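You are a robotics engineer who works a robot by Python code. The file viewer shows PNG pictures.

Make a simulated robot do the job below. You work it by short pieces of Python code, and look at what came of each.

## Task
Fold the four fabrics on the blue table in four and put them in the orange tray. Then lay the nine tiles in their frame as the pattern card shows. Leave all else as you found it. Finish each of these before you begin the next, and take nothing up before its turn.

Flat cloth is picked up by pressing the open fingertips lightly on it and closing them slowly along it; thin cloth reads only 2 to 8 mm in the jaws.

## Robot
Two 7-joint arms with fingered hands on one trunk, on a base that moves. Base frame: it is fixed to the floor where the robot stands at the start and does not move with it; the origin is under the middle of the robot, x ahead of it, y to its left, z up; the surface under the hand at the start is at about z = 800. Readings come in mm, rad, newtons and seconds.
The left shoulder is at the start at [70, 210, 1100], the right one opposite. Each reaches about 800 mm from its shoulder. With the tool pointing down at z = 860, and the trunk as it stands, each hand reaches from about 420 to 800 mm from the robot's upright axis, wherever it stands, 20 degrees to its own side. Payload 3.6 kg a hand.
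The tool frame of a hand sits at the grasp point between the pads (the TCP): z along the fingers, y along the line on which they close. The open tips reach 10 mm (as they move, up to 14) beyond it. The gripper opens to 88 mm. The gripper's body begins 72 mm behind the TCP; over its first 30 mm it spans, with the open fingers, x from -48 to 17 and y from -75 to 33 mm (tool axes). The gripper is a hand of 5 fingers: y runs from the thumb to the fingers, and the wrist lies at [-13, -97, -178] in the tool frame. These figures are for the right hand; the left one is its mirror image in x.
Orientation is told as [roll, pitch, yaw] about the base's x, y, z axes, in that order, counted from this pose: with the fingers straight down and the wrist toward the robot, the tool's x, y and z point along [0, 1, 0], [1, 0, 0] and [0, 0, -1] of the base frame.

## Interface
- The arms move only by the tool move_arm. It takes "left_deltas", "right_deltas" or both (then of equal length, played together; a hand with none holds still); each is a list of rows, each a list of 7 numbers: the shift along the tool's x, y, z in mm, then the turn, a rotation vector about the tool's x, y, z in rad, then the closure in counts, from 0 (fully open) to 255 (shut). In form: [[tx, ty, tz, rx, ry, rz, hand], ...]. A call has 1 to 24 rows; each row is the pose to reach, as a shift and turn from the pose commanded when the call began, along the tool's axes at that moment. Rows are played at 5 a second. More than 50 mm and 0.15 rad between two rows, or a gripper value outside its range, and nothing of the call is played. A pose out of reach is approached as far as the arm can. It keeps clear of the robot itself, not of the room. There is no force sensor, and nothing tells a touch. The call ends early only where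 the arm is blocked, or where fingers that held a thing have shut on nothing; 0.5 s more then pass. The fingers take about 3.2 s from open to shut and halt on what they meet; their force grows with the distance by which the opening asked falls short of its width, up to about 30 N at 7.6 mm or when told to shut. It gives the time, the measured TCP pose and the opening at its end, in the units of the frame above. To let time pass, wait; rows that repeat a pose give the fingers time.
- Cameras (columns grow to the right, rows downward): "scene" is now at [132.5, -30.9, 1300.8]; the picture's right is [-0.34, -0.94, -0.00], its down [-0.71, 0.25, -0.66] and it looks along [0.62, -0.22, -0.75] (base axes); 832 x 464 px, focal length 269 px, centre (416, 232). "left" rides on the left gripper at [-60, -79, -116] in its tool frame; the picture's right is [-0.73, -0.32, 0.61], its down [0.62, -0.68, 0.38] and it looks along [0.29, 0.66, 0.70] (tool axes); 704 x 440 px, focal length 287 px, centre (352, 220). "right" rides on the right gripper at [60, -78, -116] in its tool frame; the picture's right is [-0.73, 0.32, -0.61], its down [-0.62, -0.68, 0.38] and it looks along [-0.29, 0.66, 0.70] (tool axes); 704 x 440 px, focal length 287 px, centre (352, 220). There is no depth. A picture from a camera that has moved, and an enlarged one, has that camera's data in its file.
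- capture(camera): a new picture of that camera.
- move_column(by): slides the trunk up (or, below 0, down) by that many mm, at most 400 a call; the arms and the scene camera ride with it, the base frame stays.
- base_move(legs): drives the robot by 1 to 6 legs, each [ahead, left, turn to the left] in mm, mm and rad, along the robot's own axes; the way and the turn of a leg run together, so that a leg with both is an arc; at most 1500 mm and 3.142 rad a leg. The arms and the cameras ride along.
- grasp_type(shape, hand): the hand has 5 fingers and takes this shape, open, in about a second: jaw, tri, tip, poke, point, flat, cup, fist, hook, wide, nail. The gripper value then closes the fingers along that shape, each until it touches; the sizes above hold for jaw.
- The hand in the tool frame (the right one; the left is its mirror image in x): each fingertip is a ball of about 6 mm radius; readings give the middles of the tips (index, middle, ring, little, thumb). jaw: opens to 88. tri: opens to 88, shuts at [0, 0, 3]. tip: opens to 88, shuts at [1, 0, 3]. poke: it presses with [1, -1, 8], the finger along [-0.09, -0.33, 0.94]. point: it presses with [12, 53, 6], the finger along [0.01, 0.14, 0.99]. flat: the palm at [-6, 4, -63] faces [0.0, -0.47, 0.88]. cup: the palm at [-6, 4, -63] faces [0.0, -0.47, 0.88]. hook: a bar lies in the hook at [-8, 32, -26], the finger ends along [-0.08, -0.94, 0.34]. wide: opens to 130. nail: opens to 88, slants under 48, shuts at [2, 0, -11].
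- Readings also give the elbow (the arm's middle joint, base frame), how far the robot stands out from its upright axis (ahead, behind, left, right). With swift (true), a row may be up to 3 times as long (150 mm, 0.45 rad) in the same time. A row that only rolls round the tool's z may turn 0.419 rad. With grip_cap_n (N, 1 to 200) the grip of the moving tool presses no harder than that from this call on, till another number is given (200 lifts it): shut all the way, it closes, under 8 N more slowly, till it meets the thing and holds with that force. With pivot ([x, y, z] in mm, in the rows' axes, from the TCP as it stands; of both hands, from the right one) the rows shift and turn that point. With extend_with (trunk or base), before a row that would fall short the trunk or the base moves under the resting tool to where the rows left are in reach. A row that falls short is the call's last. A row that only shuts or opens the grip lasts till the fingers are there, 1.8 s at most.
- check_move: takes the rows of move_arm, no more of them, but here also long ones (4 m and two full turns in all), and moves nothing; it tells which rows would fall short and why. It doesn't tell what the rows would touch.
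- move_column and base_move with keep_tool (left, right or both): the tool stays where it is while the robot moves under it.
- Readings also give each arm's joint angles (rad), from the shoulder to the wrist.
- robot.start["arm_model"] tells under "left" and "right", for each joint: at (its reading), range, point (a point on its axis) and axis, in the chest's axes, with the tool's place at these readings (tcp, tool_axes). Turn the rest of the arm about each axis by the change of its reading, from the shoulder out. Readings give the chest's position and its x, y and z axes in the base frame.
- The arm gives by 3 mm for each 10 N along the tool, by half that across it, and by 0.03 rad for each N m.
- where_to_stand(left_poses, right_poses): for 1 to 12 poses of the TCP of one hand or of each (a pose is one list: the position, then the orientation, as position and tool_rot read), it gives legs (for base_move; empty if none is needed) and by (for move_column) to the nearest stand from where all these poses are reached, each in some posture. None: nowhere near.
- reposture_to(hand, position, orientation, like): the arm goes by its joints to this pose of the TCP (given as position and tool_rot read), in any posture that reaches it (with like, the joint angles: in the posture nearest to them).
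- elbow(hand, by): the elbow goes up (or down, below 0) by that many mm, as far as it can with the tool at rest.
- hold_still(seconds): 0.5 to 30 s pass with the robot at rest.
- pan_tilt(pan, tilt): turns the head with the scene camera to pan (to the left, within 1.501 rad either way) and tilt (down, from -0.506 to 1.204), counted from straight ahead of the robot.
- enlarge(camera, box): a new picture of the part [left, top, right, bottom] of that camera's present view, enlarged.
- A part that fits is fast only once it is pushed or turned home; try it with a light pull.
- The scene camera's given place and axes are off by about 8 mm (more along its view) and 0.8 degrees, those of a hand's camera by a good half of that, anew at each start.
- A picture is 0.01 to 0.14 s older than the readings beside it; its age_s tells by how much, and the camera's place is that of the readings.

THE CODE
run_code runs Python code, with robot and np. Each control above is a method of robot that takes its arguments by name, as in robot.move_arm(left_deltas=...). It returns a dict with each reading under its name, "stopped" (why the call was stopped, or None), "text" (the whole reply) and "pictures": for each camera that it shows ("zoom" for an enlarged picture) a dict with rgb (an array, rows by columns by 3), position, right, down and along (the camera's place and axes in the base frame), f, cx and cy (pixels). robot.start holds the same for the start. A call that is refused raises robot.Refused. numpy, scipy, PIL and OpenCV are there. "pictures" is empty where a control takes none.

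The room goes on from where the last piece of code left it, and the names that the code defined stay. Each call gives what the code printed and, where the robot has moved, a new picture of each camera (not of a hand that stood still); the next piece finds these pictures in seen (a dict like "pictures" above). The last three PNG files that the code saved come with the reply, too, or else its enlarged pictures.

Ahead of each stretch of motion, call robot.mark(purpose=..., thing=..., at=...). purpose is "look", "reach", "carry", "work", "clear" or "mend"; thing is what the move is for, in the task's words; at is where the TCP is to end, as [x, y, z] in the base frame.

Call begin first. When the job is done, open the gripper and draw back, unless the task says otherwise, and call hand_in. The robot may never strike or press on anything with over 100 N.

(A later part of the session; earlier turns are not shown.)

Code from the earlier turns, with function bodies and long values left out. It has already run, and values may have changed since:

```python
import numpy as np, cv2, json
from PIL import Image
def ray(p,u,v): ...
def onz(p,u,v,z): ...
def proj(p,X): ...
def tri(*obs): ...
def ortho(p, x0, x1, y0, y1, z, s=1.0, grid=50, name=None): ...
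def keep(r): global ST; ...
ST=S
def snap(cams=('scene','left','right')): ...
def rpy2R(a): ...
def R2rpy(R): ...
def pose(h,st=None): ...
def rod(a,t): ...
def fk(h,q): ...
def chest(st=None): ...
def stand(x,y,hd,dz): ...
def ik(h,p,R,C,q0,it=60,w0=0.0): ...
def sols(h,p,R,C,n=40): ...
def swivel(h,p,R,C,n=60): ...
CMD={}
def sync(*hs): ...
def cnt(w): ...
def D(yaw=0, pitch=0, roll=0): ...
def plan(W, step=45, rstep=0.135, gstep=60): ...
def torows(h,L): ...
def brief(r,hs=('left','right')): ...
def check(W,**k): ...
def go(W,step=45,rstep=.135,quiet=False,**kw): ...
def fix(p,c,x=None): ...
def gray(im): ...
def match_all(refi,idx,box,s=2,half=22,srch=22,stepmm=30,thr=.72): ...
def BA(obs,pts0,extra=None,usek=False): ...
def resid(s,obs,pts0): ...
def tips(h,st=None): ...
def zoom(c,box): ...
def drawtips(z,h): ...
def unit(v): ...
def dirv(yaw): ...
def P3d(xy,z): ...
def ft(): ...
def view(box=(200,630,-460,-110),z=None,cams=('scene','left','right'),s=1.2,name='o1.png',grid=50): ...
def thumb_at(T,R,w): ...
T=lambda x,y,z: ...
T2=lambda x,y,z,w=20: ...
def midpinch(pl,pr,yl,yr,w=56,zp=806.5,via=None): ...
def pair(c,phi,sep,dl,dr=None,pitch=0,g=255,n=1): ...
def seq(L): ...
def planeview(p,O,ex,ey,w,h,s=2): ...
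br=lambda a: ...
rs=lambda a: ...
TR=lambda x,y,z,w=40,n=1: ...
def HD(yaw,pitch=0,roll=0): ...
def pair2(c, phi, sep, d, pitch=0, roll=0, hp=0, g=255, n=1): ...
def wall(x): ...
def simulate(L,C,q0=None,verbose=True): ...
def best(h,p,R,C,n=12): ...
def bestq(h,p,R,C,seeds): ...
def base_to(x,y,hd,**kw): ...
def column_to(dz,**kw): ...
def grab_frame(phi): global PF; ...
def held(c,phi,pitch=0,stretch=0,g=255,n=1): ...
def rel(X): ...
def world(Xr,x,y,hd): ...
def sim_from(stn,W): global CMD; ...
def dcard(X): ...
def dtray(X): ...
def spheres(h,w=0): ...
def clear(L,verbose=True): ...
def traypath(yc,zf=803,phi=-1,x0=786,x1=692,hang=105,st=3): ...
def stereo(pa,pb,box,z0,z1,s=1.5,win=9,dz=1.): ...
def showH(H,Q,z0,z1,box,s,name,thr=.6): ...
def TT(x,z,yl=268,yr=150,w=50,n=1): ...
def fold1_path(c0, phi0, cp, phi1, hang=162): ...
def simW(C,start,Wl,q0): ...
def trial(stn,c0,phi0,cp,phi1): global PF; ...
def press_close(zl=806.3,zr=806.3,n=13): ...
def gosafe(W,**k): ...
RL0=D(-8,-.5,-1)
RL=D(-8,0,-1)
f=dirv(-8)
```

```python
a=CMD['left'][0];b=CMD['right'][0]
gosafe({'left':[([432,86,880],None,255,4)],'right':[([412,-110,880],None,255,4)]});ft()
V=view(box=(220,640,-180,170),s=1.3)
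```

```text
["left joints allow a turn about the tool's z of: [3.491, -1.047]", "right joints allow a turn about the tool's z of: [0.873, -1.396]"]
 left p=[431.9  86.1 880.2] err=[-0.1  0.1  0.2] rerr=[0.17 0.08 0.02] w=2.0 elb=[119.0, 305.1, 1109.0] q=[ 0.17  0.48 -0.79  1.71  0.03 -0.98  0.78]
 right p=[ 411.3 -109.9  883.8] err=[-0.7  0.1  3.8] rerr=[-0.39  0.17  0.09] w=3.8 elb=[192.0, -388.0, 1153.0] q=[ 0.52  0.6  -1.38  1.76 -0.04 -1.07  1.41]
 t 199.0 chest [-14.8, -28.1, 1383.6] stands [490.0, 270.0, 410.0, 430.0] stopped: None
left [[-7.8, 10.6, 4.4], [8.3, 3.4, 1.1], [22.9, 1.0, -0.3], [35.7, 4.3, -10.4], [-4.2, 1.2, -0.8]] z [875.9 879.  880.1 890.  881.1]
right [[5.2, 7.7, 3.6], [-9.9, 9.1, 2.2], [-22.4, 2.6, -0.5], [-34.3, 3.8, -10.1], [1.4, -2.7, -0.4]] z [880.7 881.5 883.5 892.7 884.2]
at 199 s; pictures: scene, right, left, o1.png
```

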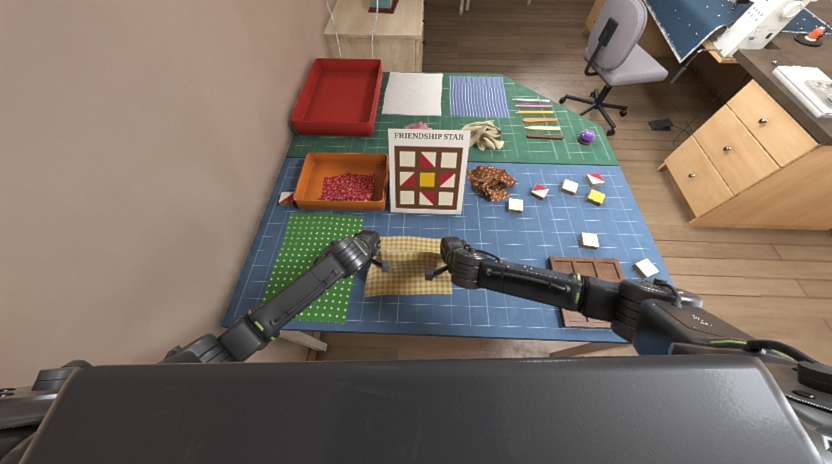

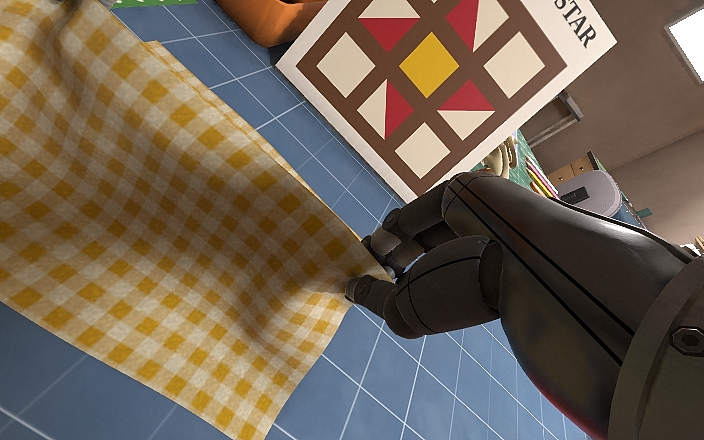

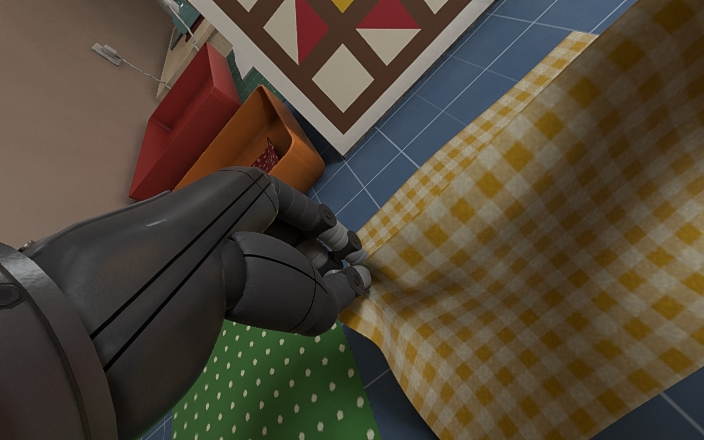

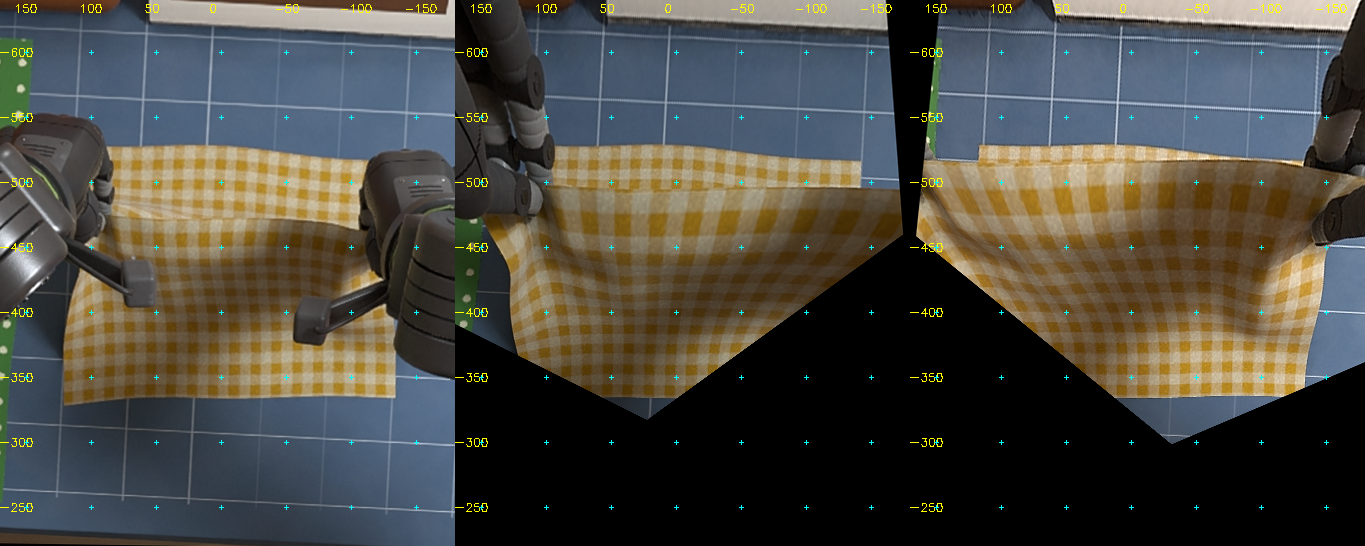

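```python
sync();c=grab_frame(-6);print(c)
up,dn=fold1_path(c,-6,(420,-105),40)
W=seq(up[1:]+dn);L=plan(W);clear(L);o=simulate(L,chest());r=check(W)
if 'short' not in r['text'] and o['left']['wall']>25:
    robot.mark(purpose='work',thing='yellow fabric: first fold',at=dn[-1]['left'][0].tolist())
    go(seq(up[1:]),step=28,rstep=.1)
    Z=zoom('scene',[340,170,520,300])
```

```text
[421.6 -11.9 882. ]
{'left': {'card': 200, 'tray': 180, 'wall': 333}, 'right': {'card': 110, 'tray': 229, 'wall': 544}, 'hands': 60}
left err 0.8 margin 0.03 wall 135 q [-0.13 -0.37 -0.78  0.91 -1.45 -1.38  1.99] elbow end [  38.   53. 1105.]
right err 0.0 margin 0.41 wall 576 q [ 0.44  0.79 -1.34  1.18  0.21  0.38  0.54] elbow end [ 161. -435. 1175.]
15 rows; left hand would fall short: row 10, 11, 12, 13, 14, 15 (row 10: the arm would meet the robot's body; short by 11.0 mm and 0.0 rad; no clear posture reaches the last pose from here; it does with the base 0.0 mm ahead and -100.0 to the left; it does with the tool turned by [-0.244, 0.035, -0.07] rad about the base axes; with extend_with the robot looks for a place from which the rows are in reach)
left fingertips at the last pose, as now bent (base frame): [[315.0, -73.0, 823.0], [298.0, -66.0, 823.0], [288.0, -56.0, 823.0], [279.0, -46.0, 833.0], [304.0, -78.0, 824.0]]
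right fingertips at the last pose, as now bent (base frame): [[430.0, -218.0, 827.0], [442.0, -228.0, 828.0], [448.0, -241.0, 828.0], [455.0, -251.0, 838.0], [426.0, -230.0, 825.0]]
at 199 s; pictures: scene
```

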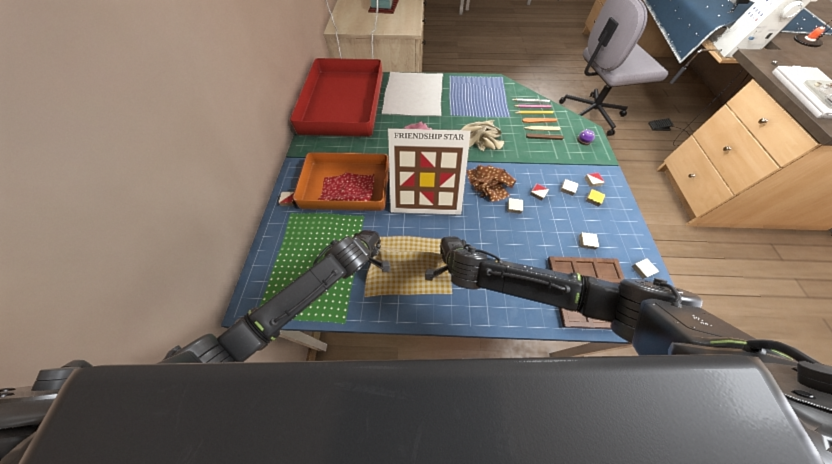

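```python
def fold1_path(c0,phi0,cp,phi1,hang=162,pit=22):
    f=dirv(phi1);cp=P3d(cp,0);td=cp+f*92;end=cp-f*72
    up=[held([c0[0],c0[1],850],phi0,0,0,n=2),held(P3d(.65*np.array(c0[:2])+.35*td[:2],925),phi0+.2*(phi1-phi0),8,2),held(P3d(.25*np.array(c0[:2])+.75*td[:2],985),phi0+.7*(phi1-phi0),18,3),held(td+f*8+[0,0,1000],phi1,22,3)]
    dn=[held(td+f*4+[0,0,800+hang+12],phi1,22,3),held(td-f*32+[0,0,800+hang-22],phi1,(22+pit)/2,3),held((td-f*32+end)/2+[0,0,800+(hang+3)/2],phi1,pit,3),held(end+[0,0,825],phi1,pit,3)]
    return up,dn
def chk(W):
    L=plan(W);n=len(next(iter(L.values())));idx=sorted(set(np.linspace(0,n-1,min(n,24)).round().astype(int)))
    try: t=robot.check_move(**{h+'_deltas':torows(h,[L[h][i] for i in idx]) for h in L})['text']
    except robot.Refused as e: return 'refused '+str(e)
    return ' / '.join(l[:150] for l in t.split('\n') if 'fingertips' not in l)
for cp,phi1,pit in(((435,-50),30,15),((435,-70),28,12),((440,-40),35,12),((435,-90),25,15),((435,-40),25,20)):
    up,dn=fold1_path(c,-6,cp,phi1,pit=pit)
    nxt=[pair2([*cp,880],phi1-40,200,12),pair2([*cp,807],phi1-90,125,15,roll=3),pair2([cp[0]+10,cp[1],900],phi1-75,125,15,roll=3,pitch=8)]
    print(cp,phi1,pit,chk(seq(up[1:]+dn)),'||',chk(seq(up[1:]+dn+nxt)))
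```

```text
(435, -50) 30 15 every row is in reach || every row is in reach
(435, -70) 28 12 every row is in reach || every row is in reach
(440, -40) 35 12 every row is in reach || every row is in reach
(435, -90) 25 15 every row is in reach || left hand would fall short: row 22 (row 22: the arm is stretched; short by 10.0 mm and 0.087 rad; another posture of the arm reaches the last pose; wi
(435, -40) 25 20 every row is in reach || every row is in reach
at 199 s; pictures: scene
```

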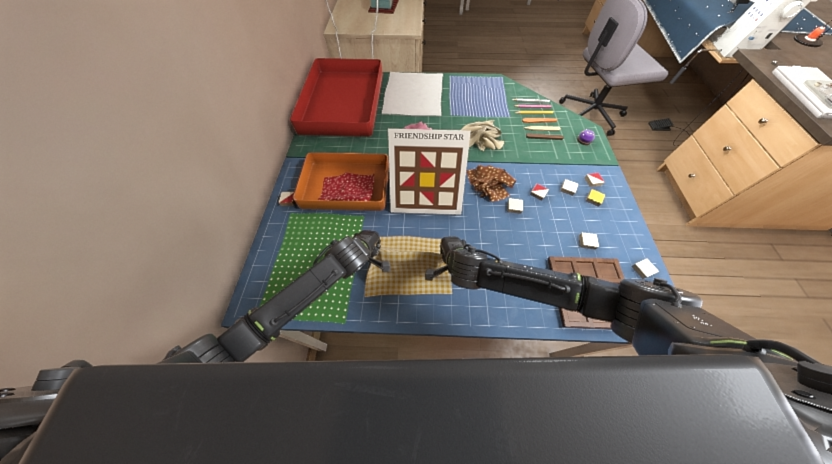

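```python
up,dn=fold1_path(c,-6,(435,-50),32,pit=14);W=seq(up[1:]+dn);t=chk(W);print(t);clear(plan(W))
if 'short' not in t:
    robot.mark(purpose='work',thing='yellow fabric: first fold',at=dn[-1]['left'][0].tolist())
    go(seq(up[1:]),step=28,rstep=.1)
    Z=zoom('scene',[340,170,520,300])
```

```text
every row is in reach
{'left': {'card': 197, 'tray': 175, 'wall': 323}, 'right': {'card': 103, 'tray': 197, 'wall': 535}, 'hands': 62}
["left joints allow a turn about the tool's z of: [5.061, -0.175]", "right joints allow a turn about the tool's z of: [1.571, -5.236]"]
 left p=[466.9  87.5 998.3] err=[-0.46 -0.69 -0.03] rerr=[-0.3  -0.05 -0.18] w=1.8 elb=[84.0, 184.0, 1078.0] q=[ 0.03  0.06 -0.59  1.85 -0.85 -1.35  1.11]
 right p=[ 572.6  -82.8 1002. ] err=[ 0.35 -0.6   0.33] rerr=[-0.23 -0.2   0.11] w=2.7 elb=[277.0, -396.0, 1243.0] q=[ 1.01  0.63 -1.58  1.48  0.22 -0.25  0.97]
 t 201.6 chest [-14.4, -28.7, 1383.9] stands [630.0, 270.0, 280.0, 440.0] stopped: None
at 202 s; pictures: scene, right, left, 333_zoom.png
```

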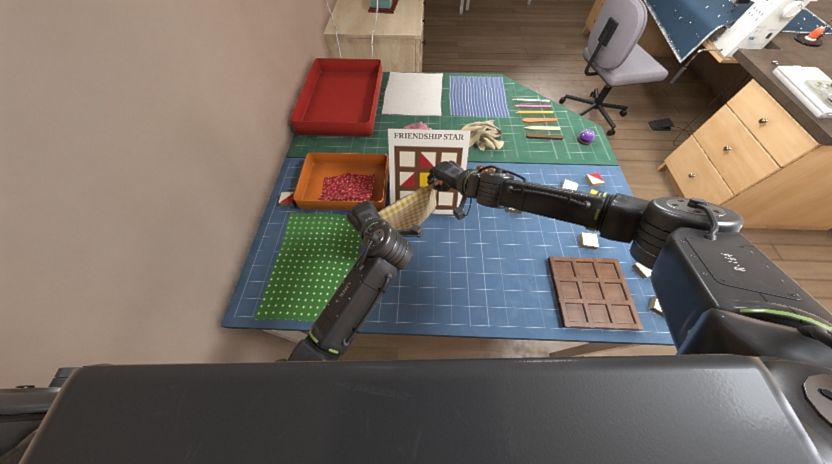

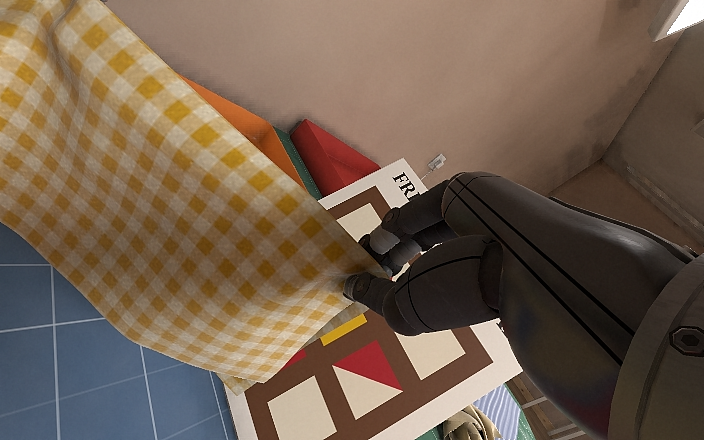

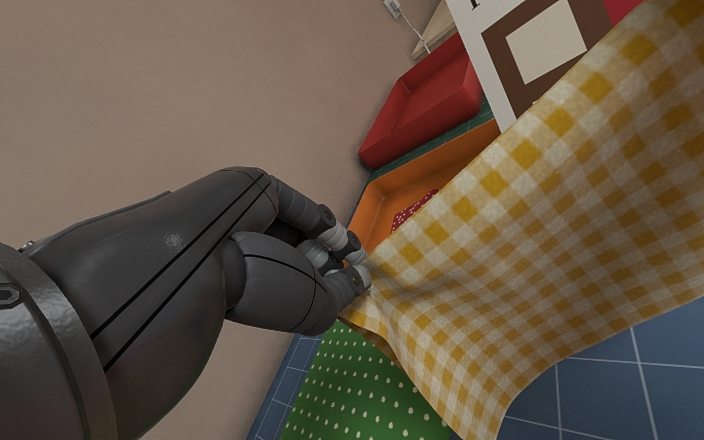

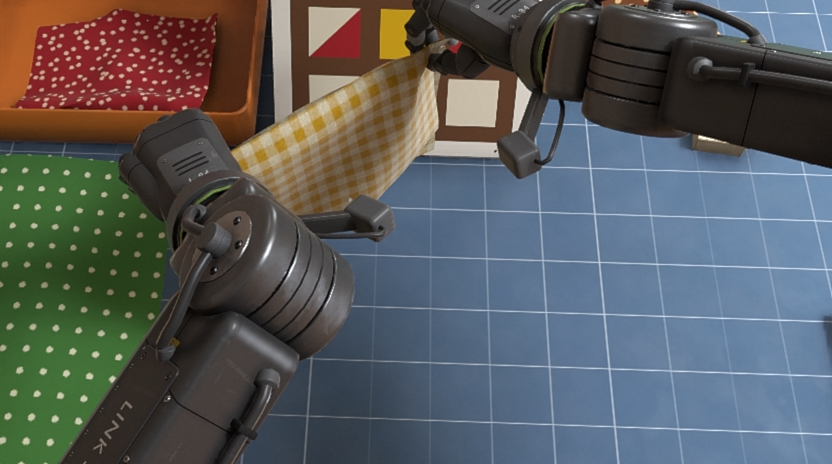

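```python
go(seq(dn),step=22)
f=dirv(32);end=P3d((435,-50),0)-f*72
robot.mark(purpose='clear',thing='yellow fabric',at=(end+[0,0,880]).tolist())
go(seq([held(end-f*8+[0,0,826],32,14,3,g=cnt(40),n=7),held(end-f*8+[0,0,850],30,10,10,g=cnt(48),n=2),held(end+f*10+[0,0,895],15,4,50,g=cnt(52),n=2)]))
V=view(box=(240,620,-260,160),s=1.1)
```

```text
["left joints allow a turn about the tool's z of: [2.443, -0.175]", "right joints allow a turn about the tool's z of: [1.92, -4.887]"]
 left p=[321.6  -4.1 822.5] err=[ 0.3  -1.02 -0.75] rerr=[-0.16 -0.21 -0.27] w=1.8 elb=[23.0, 152.0, 1079.0] q=[-0.16 -0.03 -0.84  1.38 -1.08 -1.26  1.7 ]
 right p=[ 426.3 -173.   826.6] err=[-0.28  0.22 -0.15] rerr=[0.09 0.05 0.27] w=2.7 elb=[155.0, -421.0, 1158.0] q=[ 0.38  0.73 -1.24  1.39 -0.1  -0.06  0.88]
 t 209.2 chest [-15.9, -29.5, 1383.9] stands [480.0, 270.0, 270.0, 470.0] stopped: None
["left joints allow a turn about the tool's z of: [5.236, -0.524]", "right joints allow a turn about the tool's z of: [1.047, -5.411]"]
 left p=[350.5  36.2 892.2] err=[-0.07 -0.31 -1.  ] rerr=[-0.3  -0.14 -0.03] w=52.9 elb=[26.0, 228.0, 1081.0] q=[-0.15  0.21 -0.74  1.87 -0.56 -1.22  1.09]
 right p=[ 414.2 -201.7  897.1] err=[-0.07  0.52  0.3 ] rerr=[-0.07  0.23  0.02] w=54.6 elb=[159.0, -467.0, 1207.0] q=[ 0.51  0.93 -1.33  1.81  0.09 -0.56  1.05]
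 t 212.3 chest [-15.6, -29.3, 1384.1] stands [490.0, 270.0, 320.0, 510.0] stopped: None
at 212 s; pictures: scene, right, left, o1.png
```

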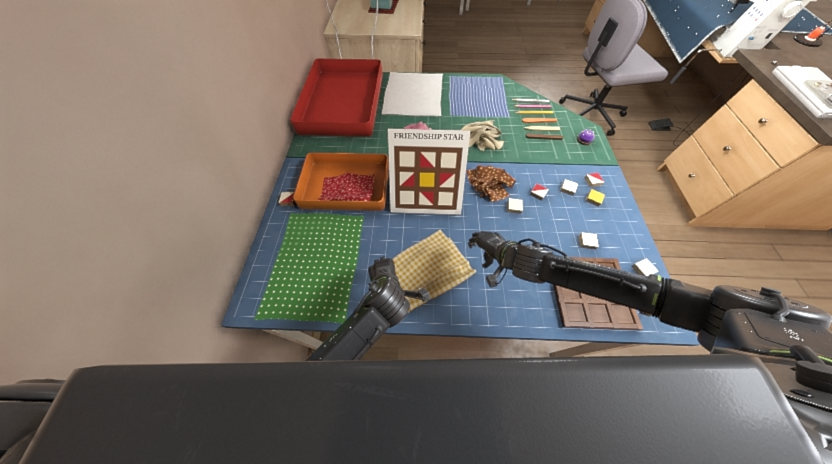

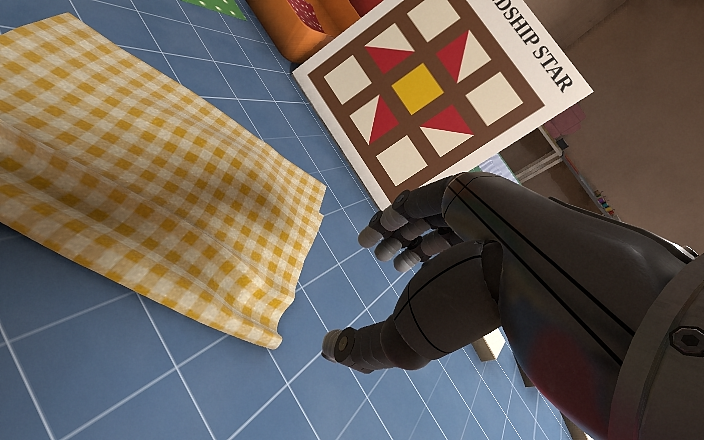

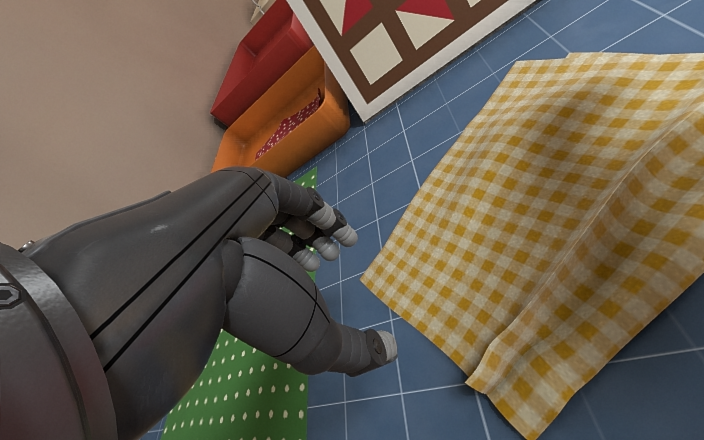

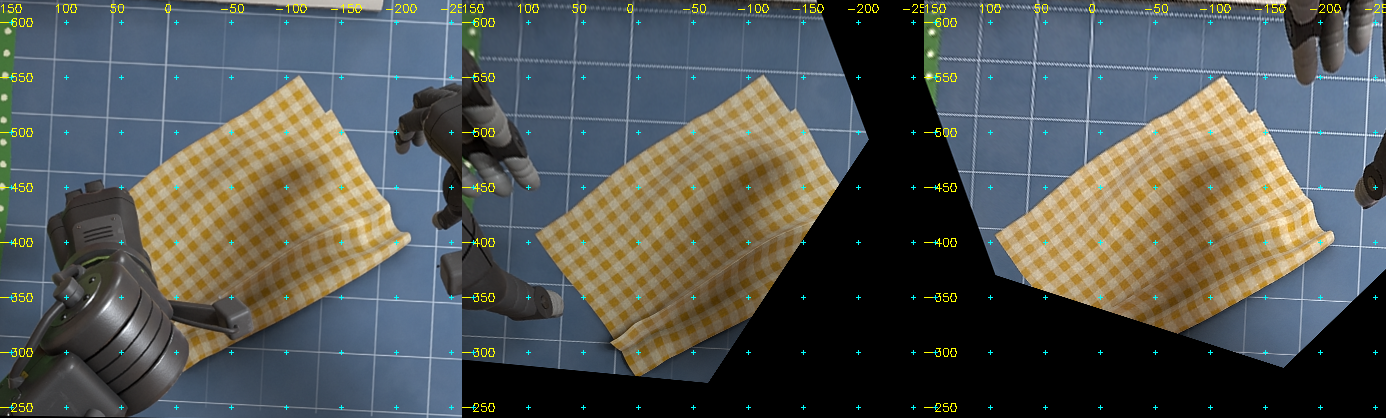

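```python
bx=(260,570,-230,110)
H,Q=stereo(V['left'],V['scene'],bx,796,835,s=2,win=9);showH(H,Q,796,835,bx,2,'o1.png',thr=.7)
H2,Q2=stereo(V['right'],V['scene'],bx,796,835,s=2,win=9);showH(H2,Q2,796,835,bx,2,'o2.png',thr=.7)
Image.fromarray(np.hstack([np.array(Image.open('o1.png')),np.array(Image.open('o2.png'))])).save('o1.png')
A=[zoom('right',[130,130,380,370]),zoom('left',[420,270,660,440])]
Image.fromarray(np.hstack([a['rgb'] for a in A])).save('o2.png')
```

```text
at 212 s; pictures: o1.png, o2.png
```

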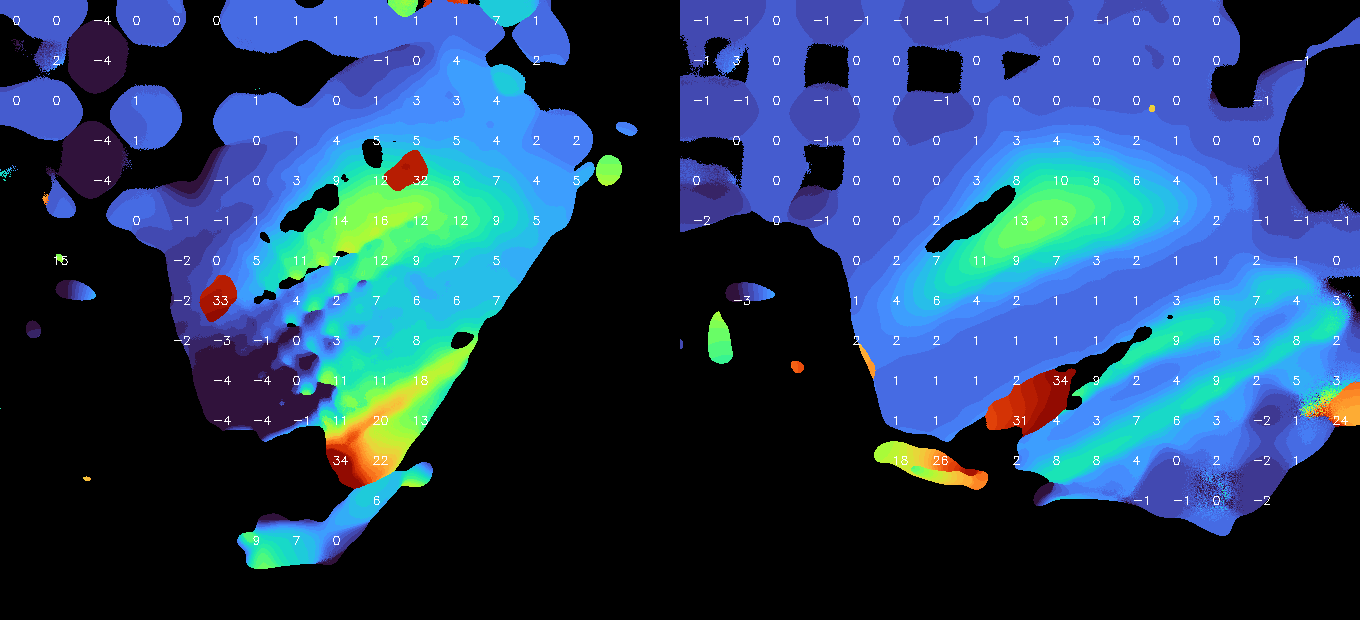

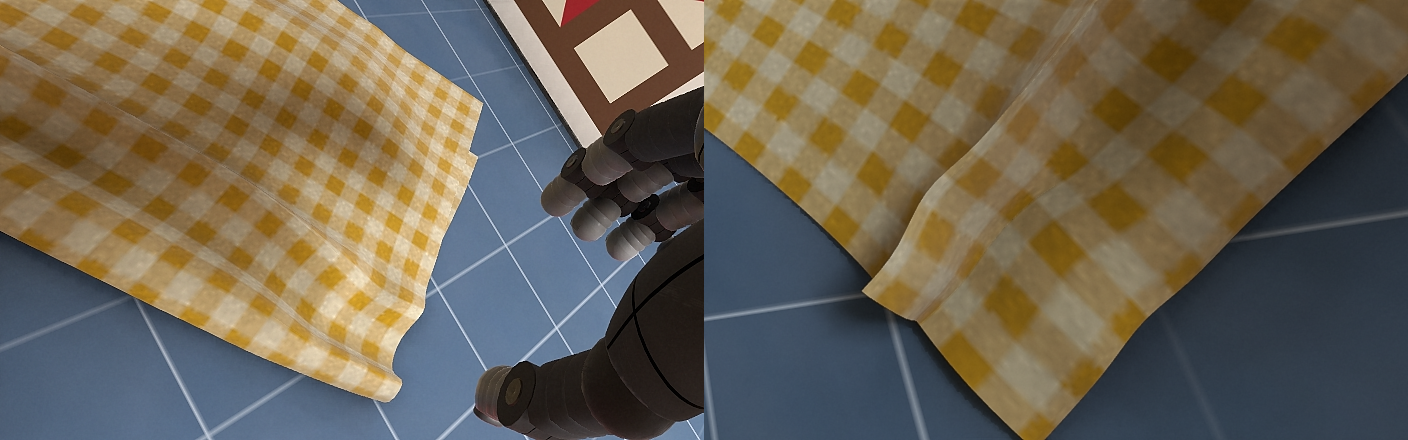

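```python
Rr=D(28,15);f=dirv(30);n_=dirv(120);o_=np.array([400,-210,0.])+n_*20
TR=lambda s,z,n=1:(thumb_at(o_+f*s+[0,0,z],Rr,40),Rr,cnt(40),n)
robot.mark(purpose='mend',thing='yellow fabric: draw the top half even',at=TR(30,809)[0].tolist())
go({'right':[TR(85,830,3),TR(85,814),TR(85,808.3,2)]});ft()
gosafe({'right':[TR(55,808.3,6)]});ft()
V=view(box=(240,620,-260,160),s=1.1)
```

```text
["right joints allow a turn about the tool's z of: [1.745, -1.745]"]
 right p=[ 485.1 -138.   817.8] err=[-0.    0.75 -0.13] rerr=[ 0.22  0.41 -0.02] w=40.3 elb=[178.0, -364.0, 1132.0] q=[ 0.42  0.51 -1.16  1.22 -0.23 -0.24  1.07]
 t 214.5 chest [-15.7, -28.6, 1384.2] stands [550.0, 270.0, 320.0, 410.0] stopped: None
left [[-5.0, 32.6, 4.1], [8.2, 31.9, 4.1], [23.1, 32.4, -0.5], [36.0, 33.8, -9.8], [-0.1, -32.7, 2.2]] z [890.8 890.6 895.  904.1 888. ]
right [[5.2, 25.8, 3.8], [-8.8, 26.4, 3.9], [-22.8, 26.9, -0.3], [-36.1, 27.8, -10.1], [1.0, -26.6, 2.0]] z [820.7 820.7 824.8 834.4 809.1]
["right joints allow a turn about the tool's z of: [1.745, -5.236]"]
 right p=[ 459.8 -153.3  818.1] err=[0.68 0.45 0.17] rerr=[-0.18  0.13 -0.07] w=39.5 elb=[152.0, -381.0, 1130.0] q=[ 0.32  0.57 -1.09  1.32 -0.28 -0.25  1.07]
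 t 216.3 chest [-15.6, -28.7, 1384.1] stands [530.0, 270.0, 320.0, 430.0] stopped: None
left [[-5.0, 32.6, 4.1], [8.2, 31.9, 4.1], [23.1, 32.4, -0.5], [36.0, 33.8, -9.8], [-0.1, -32.7, 2.2]] z [890.7 890.5 894.9 904.  887.9]
right [[5.2, 25.8, 3.8], [-8.8, 26.4, 3.9], [-22.8, 26.9, -0.3], [-36.1, 27.8, -10.1], [-0.1, -26.2, 3.3]] z [821.2 821.2 825.4 835.1 808.1]
at 216 s; pictures: scene, right, o1.png
```

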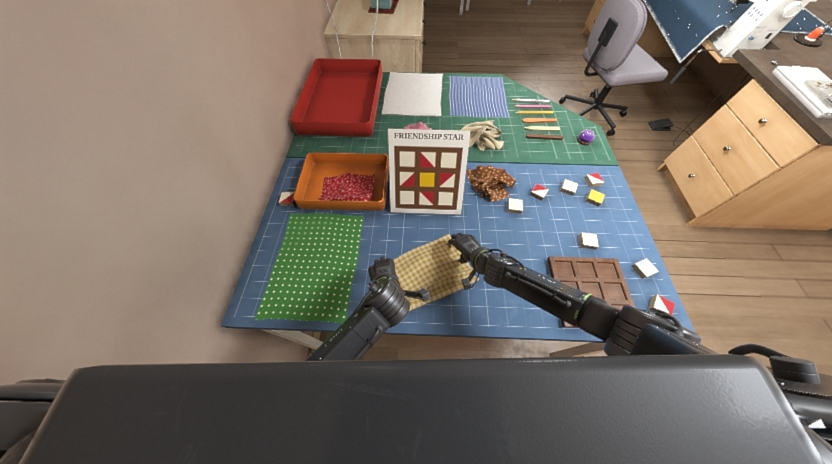

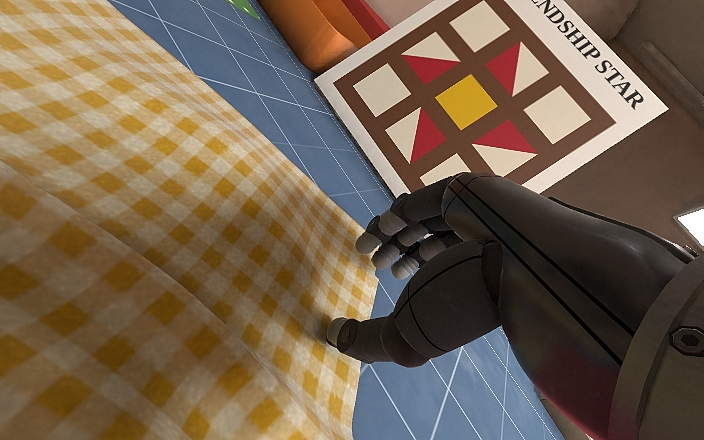

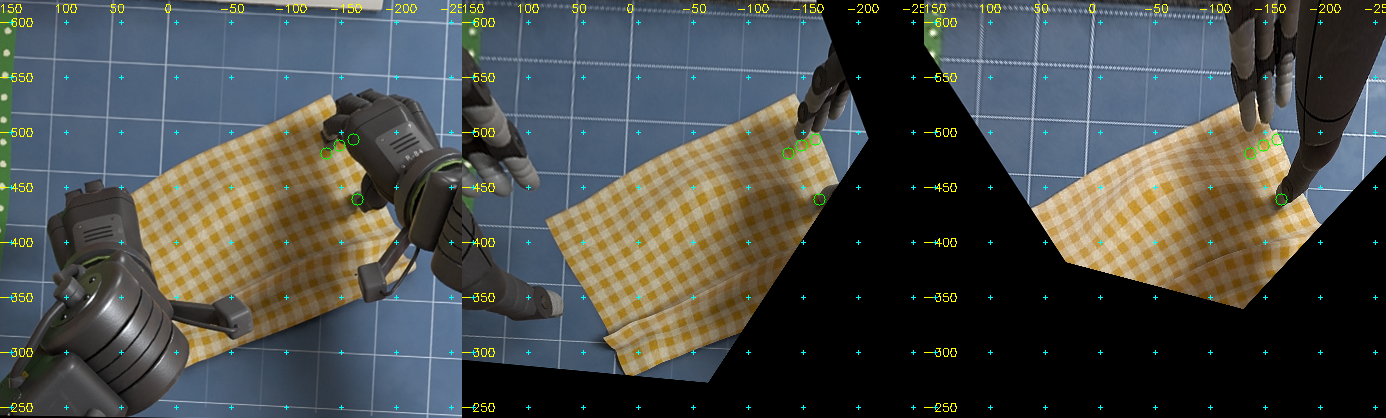

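```python
robot.mark(purpose='reach',thing='yellow fabric, middle line for the second fold',at=[350,-100,807])
W={'left':[([390,30,900],D(-15),cnt(52)),([450,-10,895],D(-55),cnt(52))],'right':[(CMD['right'][0]+[0,0,35],None,cnt(44)),([360,-140,890],D(-25,0,3),cnt(52))]}
print(chk(W));clear(plan(W));go(W)
V=view(box=(240,620,-260,160),s=1.1)
```

```text
every row is in reach
{'left': {'card': 150, 'tray': 163, 'wall': 356}, 'right': {'card': 115, 'tray': 252, 'wall': 529}, 'hands': 49}
["left joints allow a turn about the tool's z of: [1.571, -1.396]", "right joints allow a turn about the tool's z of: [0.349, -1.745]"]
 left p=[450.4  -9.8 894.5] err=[ 0.4  0.2 -0.5] rerr=[-0.52  0.   -0.23] w=52.9 elb=[208.0, 287.0, 1139.0] q=[ 0.52  0.43 -1.08  1.49  0.72 -0.77 -0.1 ]
 right p=[ 360.4 -139.6  889.4] err=[ 0.4  0.4 -0.6] rerr=[-0.01  0.32  0.1 ] w=51.9 elb=[75.0, -343.0, 1095.0] q=[ 0.01  0.42 -0.86  1.89 -0.35 -1.39  1.42]
 t 219.8 chest [-14.8, -28.1, 1383.7] stands [530.0, 270.0, 390.0, 390.0] stopped: None
at 220 s; pictures: scene, right, left, o1.png
```

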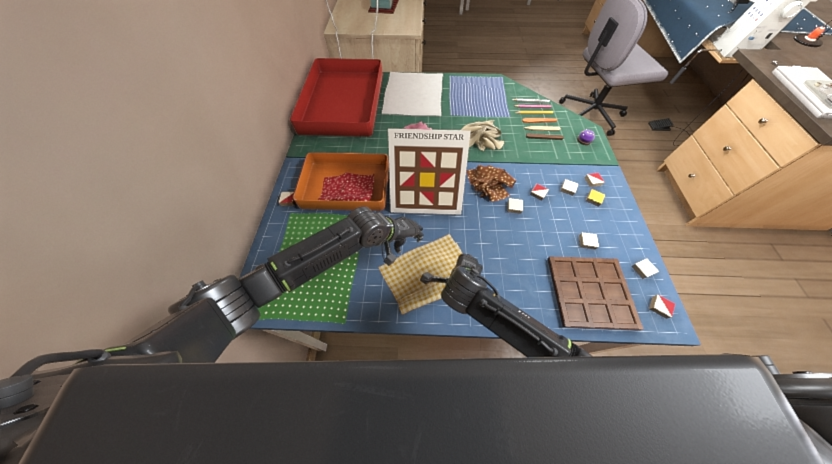

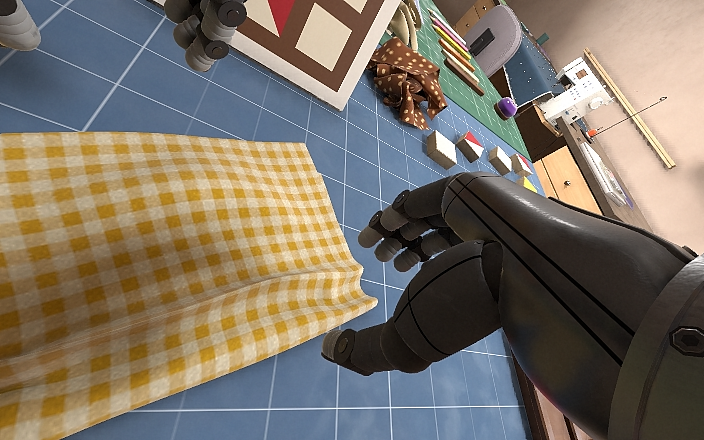

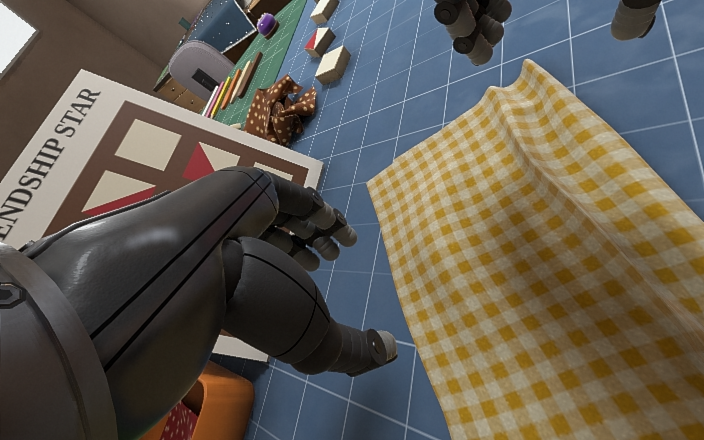

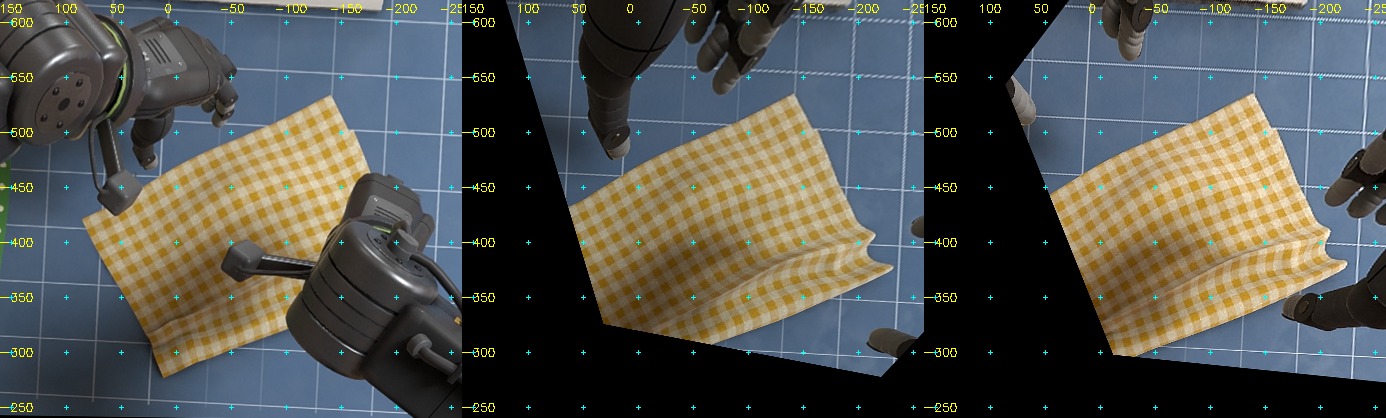

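```python
f=dirv(26);m0=np.array([326,-102,0.]);pn=m0+f*22;pf=m0+f*128
RL=D(-69,.3,-5);RR=D(-45,.3,4)
W={'left':[(pf+[0,0,840],RL,cnt(54)),(pf+[0,0,816],None,None,1),(pf+[0,0,806.8],None,None,2)],'right':[(pn+[0,0,840],RR,cnt(54)),(pn+[0,0,816],None,None,1),(pn+[0,0,806.8],None,None,2)]}
t=chk(W);print(t);cl=clear(plan(W))
if 'short' not in t and cl['hands']>3:
    go(W);ft()
    robot.mark(purpose='work',thing='yellow fabric: second fold',at=(pn+[0,0,807]).tolist())
    gosafe({h:[(None,None,cnt(24),1)] for h in W}) ;ft()
    V=view(box=(240,620,-260,160),s=1.1)
```

```text
every row is in reach
{'left': {'card': 121, 'tray': 170, 'wall': 362}, 'right': {'card': 232, 'tray': 302, 'wall': 470}, 'hands': 1}
at 220 s; pictures: scene
```

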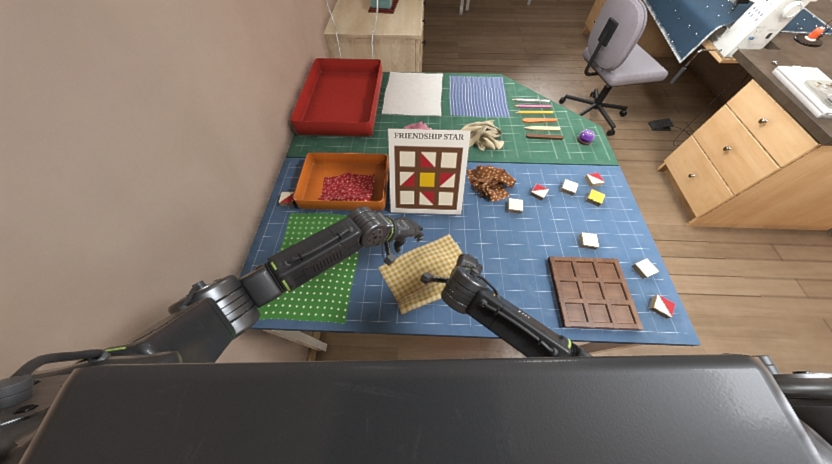

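```python
RL=D(-73,.3,-5);RR=D(-45,.3,4);pf=m0+f*129
W={'left':[(pf+[0,0,840],RL,cnt(54)),(pf+[0,0,816],None,None,1),(pf+[0,0,806.8],None,None,2)],'right':[(pn+[0,0,840],RR,cnt(54)),(pn+[0,0,816],None,None,1),(pn+[0,0,806.8],None,None,2)]}
t=chk(W);print(t);cl=clear(plan(W))
if 'short' not in t and cl['hands']>3:
    go(W);ft()
    robot.mark(purpose='work',thing='yellow fabric: second fold',at=(pn+[0,0,807]).tolist())
    gosafe({h:[(None,None,cnt(24),1)] for h in W}) ;ft()
    V=view(box=(240,620,-260,160),s=1.1)
```

```text
every row is in reach
{'left': {'card': 122, 'tray': 165, 'wall': 361}, 'right': {'card': 232, 'tray': 302, 'wall': 470}, 'hands': 7}
["left joints allow a turn about the tool's z of: [0.349, -0.175]", "right joints allow a turn about the tool's z of: [0.175, -6.283]"]
 left p=[442.6 -47.2 810.9] err=[ 0.66 -1.75  4.1 ] rerr=[-0.28  0.19 -0.1 ] w=55.2 elb=[238.0, 201.0, 1139.0] q=[ 0.61  0.15 -1.16  0.83  1.37 -0.67 -0.99]
 right p=[346.3 -91.4 810.5] err=[0.53 0.96 3.7 ] rerr=[-0.21 -0.1  -0.09] w=53.8 elb=[50.0, -223.0, 1077.0] q=[-0.08  0.01 -0.7   1.43 -0.72 -1.3   1.69]
 t 221.5 chest [-17.8, -27.9, 1384.4] stands [520.0, 270.0, 310.0, 280.0] stopped: None
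left [[-5.0, 32.3, 3.8], [9.0, 32.1, 2.9], [23.5, 32.8, 0.7], [35.9, 35.3, -10.7], [0.3, -34.2, 3.3]] z [807.9 807.6 808.6 818.9 807.2]
right [[5.4, 33.0, 3.8], [-9.3, 33.3, 3.0], [-23.0, 33.5, 0.5], [-35.7, 34.5, -9.8], [0.0, -33.3, 1.8]] z [807.4 807.2 808.7 818.2 808.4]
["left joints allow a turn about the tool's z of: [0.349, -0.175]", "right joints allow a turn about the tool's z of: [0.175, -6.283]"]
 left p=[443.2 -47.5 809.5] err=[ 1.26 -2.05  2.7 ] rerr=[-0.4   0.07 -0.09] w=12.0 elb=[237.0, 201.0, 1138.0] q=[ 0.61  0.15 -1.16  0.83  1.38 -0.67 -1.  ]
 right p=[346.8 -91.5 809.4] err=[1.03 0.86 2.6 ] rerr=[-0.37 -0.1  -0.22] w=16.6 elb=[50.0, -223.0, 1076.0] q=[-0.08  0.01 -0.71  1.42 -0.73 -1.3   1.69]
 t 223.1 chest [-16.3, -28.1, 1384.0] stands [520.0, 270.0, 310.0, 280.0] stopped: None
left [[-5.0, 7.1, 2.5], [8.9, 9.2, 0.9], [23.1, 7.1, 0.1], [36.1, 7.6, -10.0], [-1.3, -4.9, -1.3]] z [807.5 807.9 807.5 816.5 810.8]
right [[5.0, 10.3, 1.9], [-8.9, 16.3, 0.7], [-23.1, 15.0, 0.8], [-36.2, 14.8, -9.8], [1.8, -0.7, -2.3]] z [808.  808.3 807.2 816.9 811.8]
at 223 s; pictures: scene, right, left, o1.png
```

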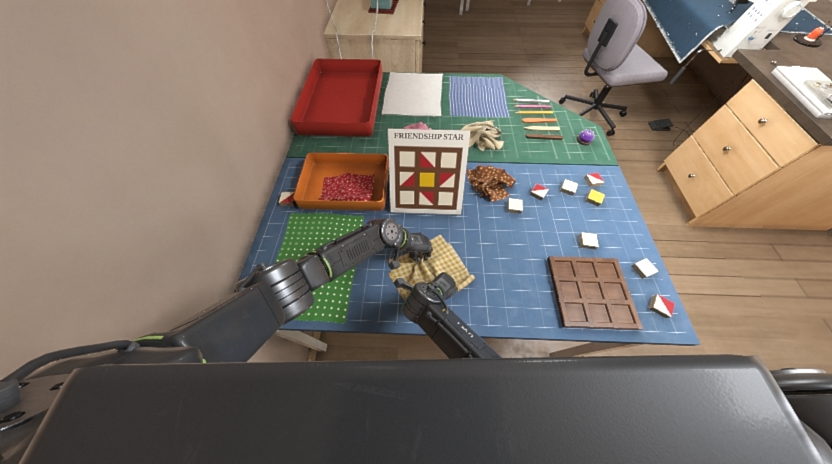

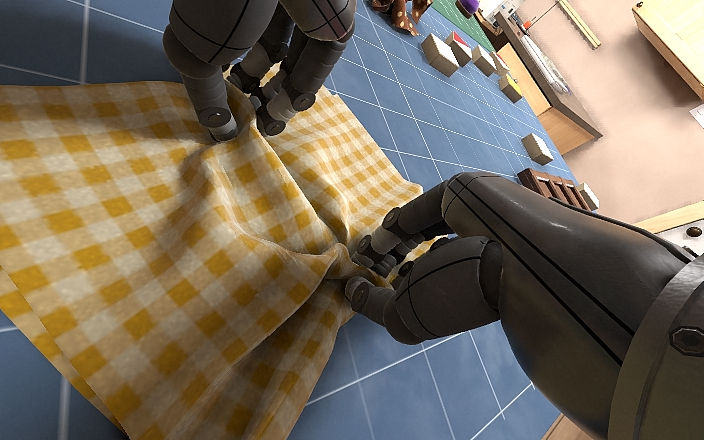

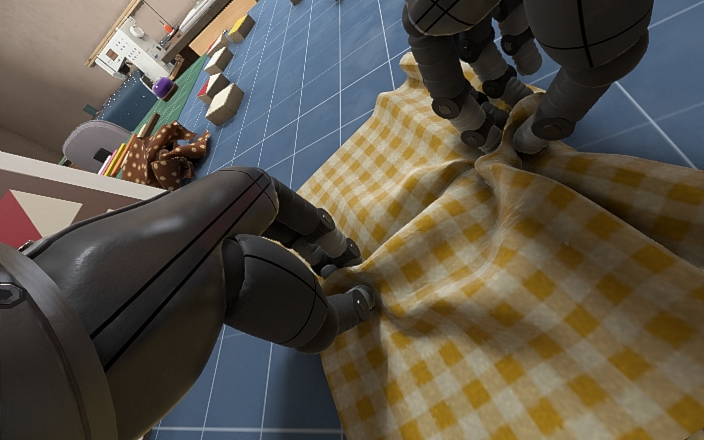

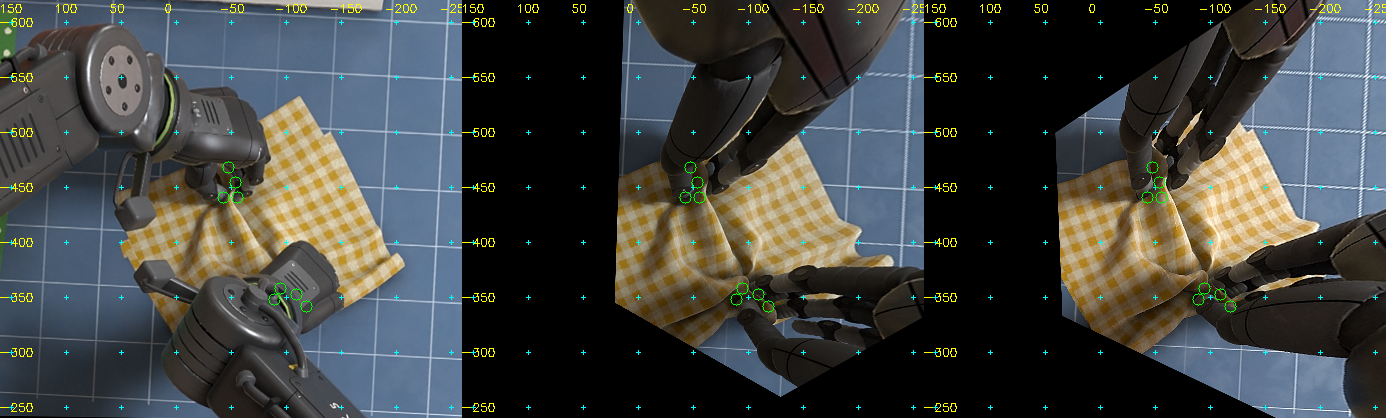

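```python
gosafe({h:[(P3d(CMD[h][0],808.3),None,255,1),(None,None,255,2)] for h in W});ft()
if min(ST['left_width'],ST['right_width'])>1:
    c=grab_frame(-64);print(c)
    W=seq([held([c[0],c[1],850],-62,0,0,n=2),held([405,-60,905],-48,5,3),held([440,-40,960],-28,12,4),held([510,-20,1010],-6,25,4)])
    t=chk(W);print(t);o=simulate(plan(W),chest())
    if 'short' not in t and o['left']['wall']>25:
        robot.mark(purpose='carry',thing='yellow fabric',at=[695,160,830])
        go(W,step=25,rstep=.09)
        Z=zoom('scene',[330,150,510,280])
```

```text
["left joints allow a turn about the tool's z of: [0.349, -0.175]", "right joints allow a turn about the tool's z of: [0.175, -6.283]"]
 left p=[442.7 -46.5 810.3] err=[ 0.76 -1.05  2.  ] rerr=[-0.23  0.07 -0.1 ] w=0.0 elb=[237.1, 202.0, 1139.0] q=[ 0.61  0.15 -1.16  0.84  1.37 -0.67 -0.99]
 right p=[346.8 -91.5 810.7] err=[1.03 0.86 2.4 ] rerr=[-0.26 -0.1  -0.21] w=3.6 elb=[49.0, -223.0, 1076.0] q=[-0.08  0.01 -0.7   1.43 -0.72 -1.3   1.69]
 t 225.2 chest [-16.7, -27.8, 1384.1] stands [520.0, 270.0, 310.0, 280.0] stopped: None
left [[-5.1, 1.8, 2.4], [6.8, 1.7, 1.6], [23.0, -1.2, -0.1], [35.2, 0.2, -11.2], [-1.5, -9.0, 2.4]] z [808.4 808.1 808.4 818.4 808. ]
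right [[5.0, 6.5, 4.0], [-8.6, 8.7, 0.7], [-23.3, 6.3, 1.7], [-36.5, 7.2, -10.4], [0.0, -3.9, 0.6]] z [807.1 809.5 807.5 818.7 810.1]
at 225 s; pictures: scene, right, left
```

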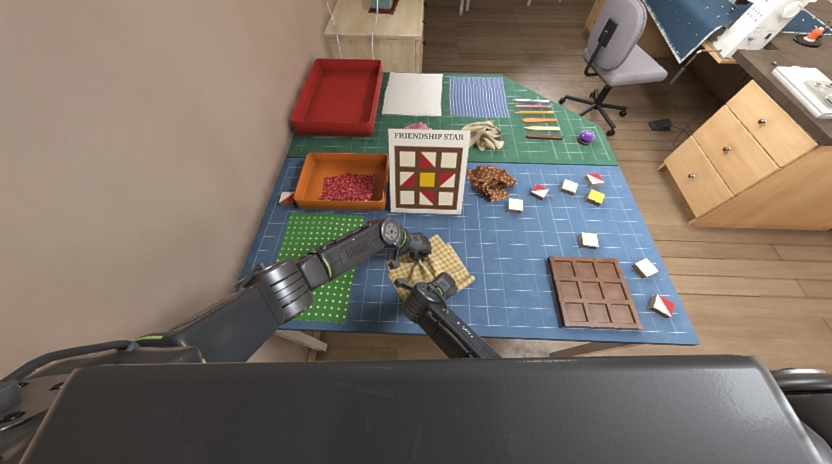

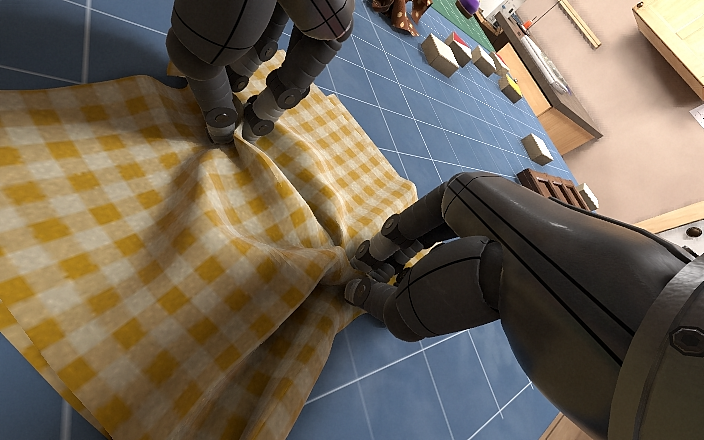

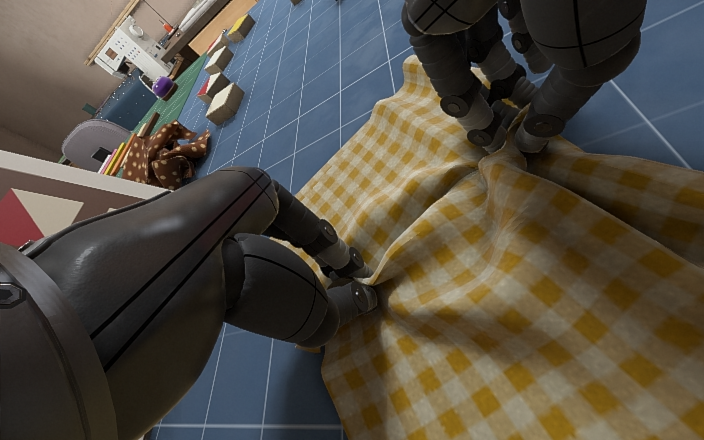

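```python
c=grab_frame(-64);print(c)
gosafe(seq([held([c[0],c[1],858],-62,0,0,n=4)]));ft()
V=view(box=(240,620,-260,160),s=1.1)
```

```text
[393.86 -68.9  808.3 ]
["left joints allow a turn about the tool's z of: [0.698, -1.396]", "right joints allow a turn about the tool's z of: [0.175, -2.094]"]
 left p=[442.  -44.6 857.9] err=[ 0.9  -0.81 -0.1 ] rerr=[-0.11  0.13 -0.12] w=0.0 elb=[238.0, 243.0, 1146.0] q=[ 0.63  0.29 -1.19  1.16  1.2  -0.72 -0.65]
 right p=[346.7 -92.8 857.5] err=[ 0.08  1.22 -0.5 ] rerr=[0.17 0.12 0.21] w=0.0 elb=[29.0, -224.0, 1077.0] q=[-0.15  0.01 -0.66  1.65 -0.73 -1.38  1.52]
 t 227.4 chest [-14.8, -27.8, 1383.9] stands [520.0, 270.0, 350.0, 280.0] stopped: None
left [[-4.7, 2.5, 4.3], [6.8, 1.7, 1.6], [23.0, -1.2, -0.1], [35.2, 0.2, -11.2], [-1.3, -7.6, 2.1]] z [854.  855.7 856.  866.1 855.9]
right [[7.0, 6.3, 5.1], [-9.8, 10.4, 2.3], [-24.0, 1.0, -0.6], [-37.0, 3.0, -9.6], [-0.4, -3.6, 1.9]] z [852.9 854.5 856.4 864.4 855.6]
at 227 s; pictures: scene, right, left, o1.png
```

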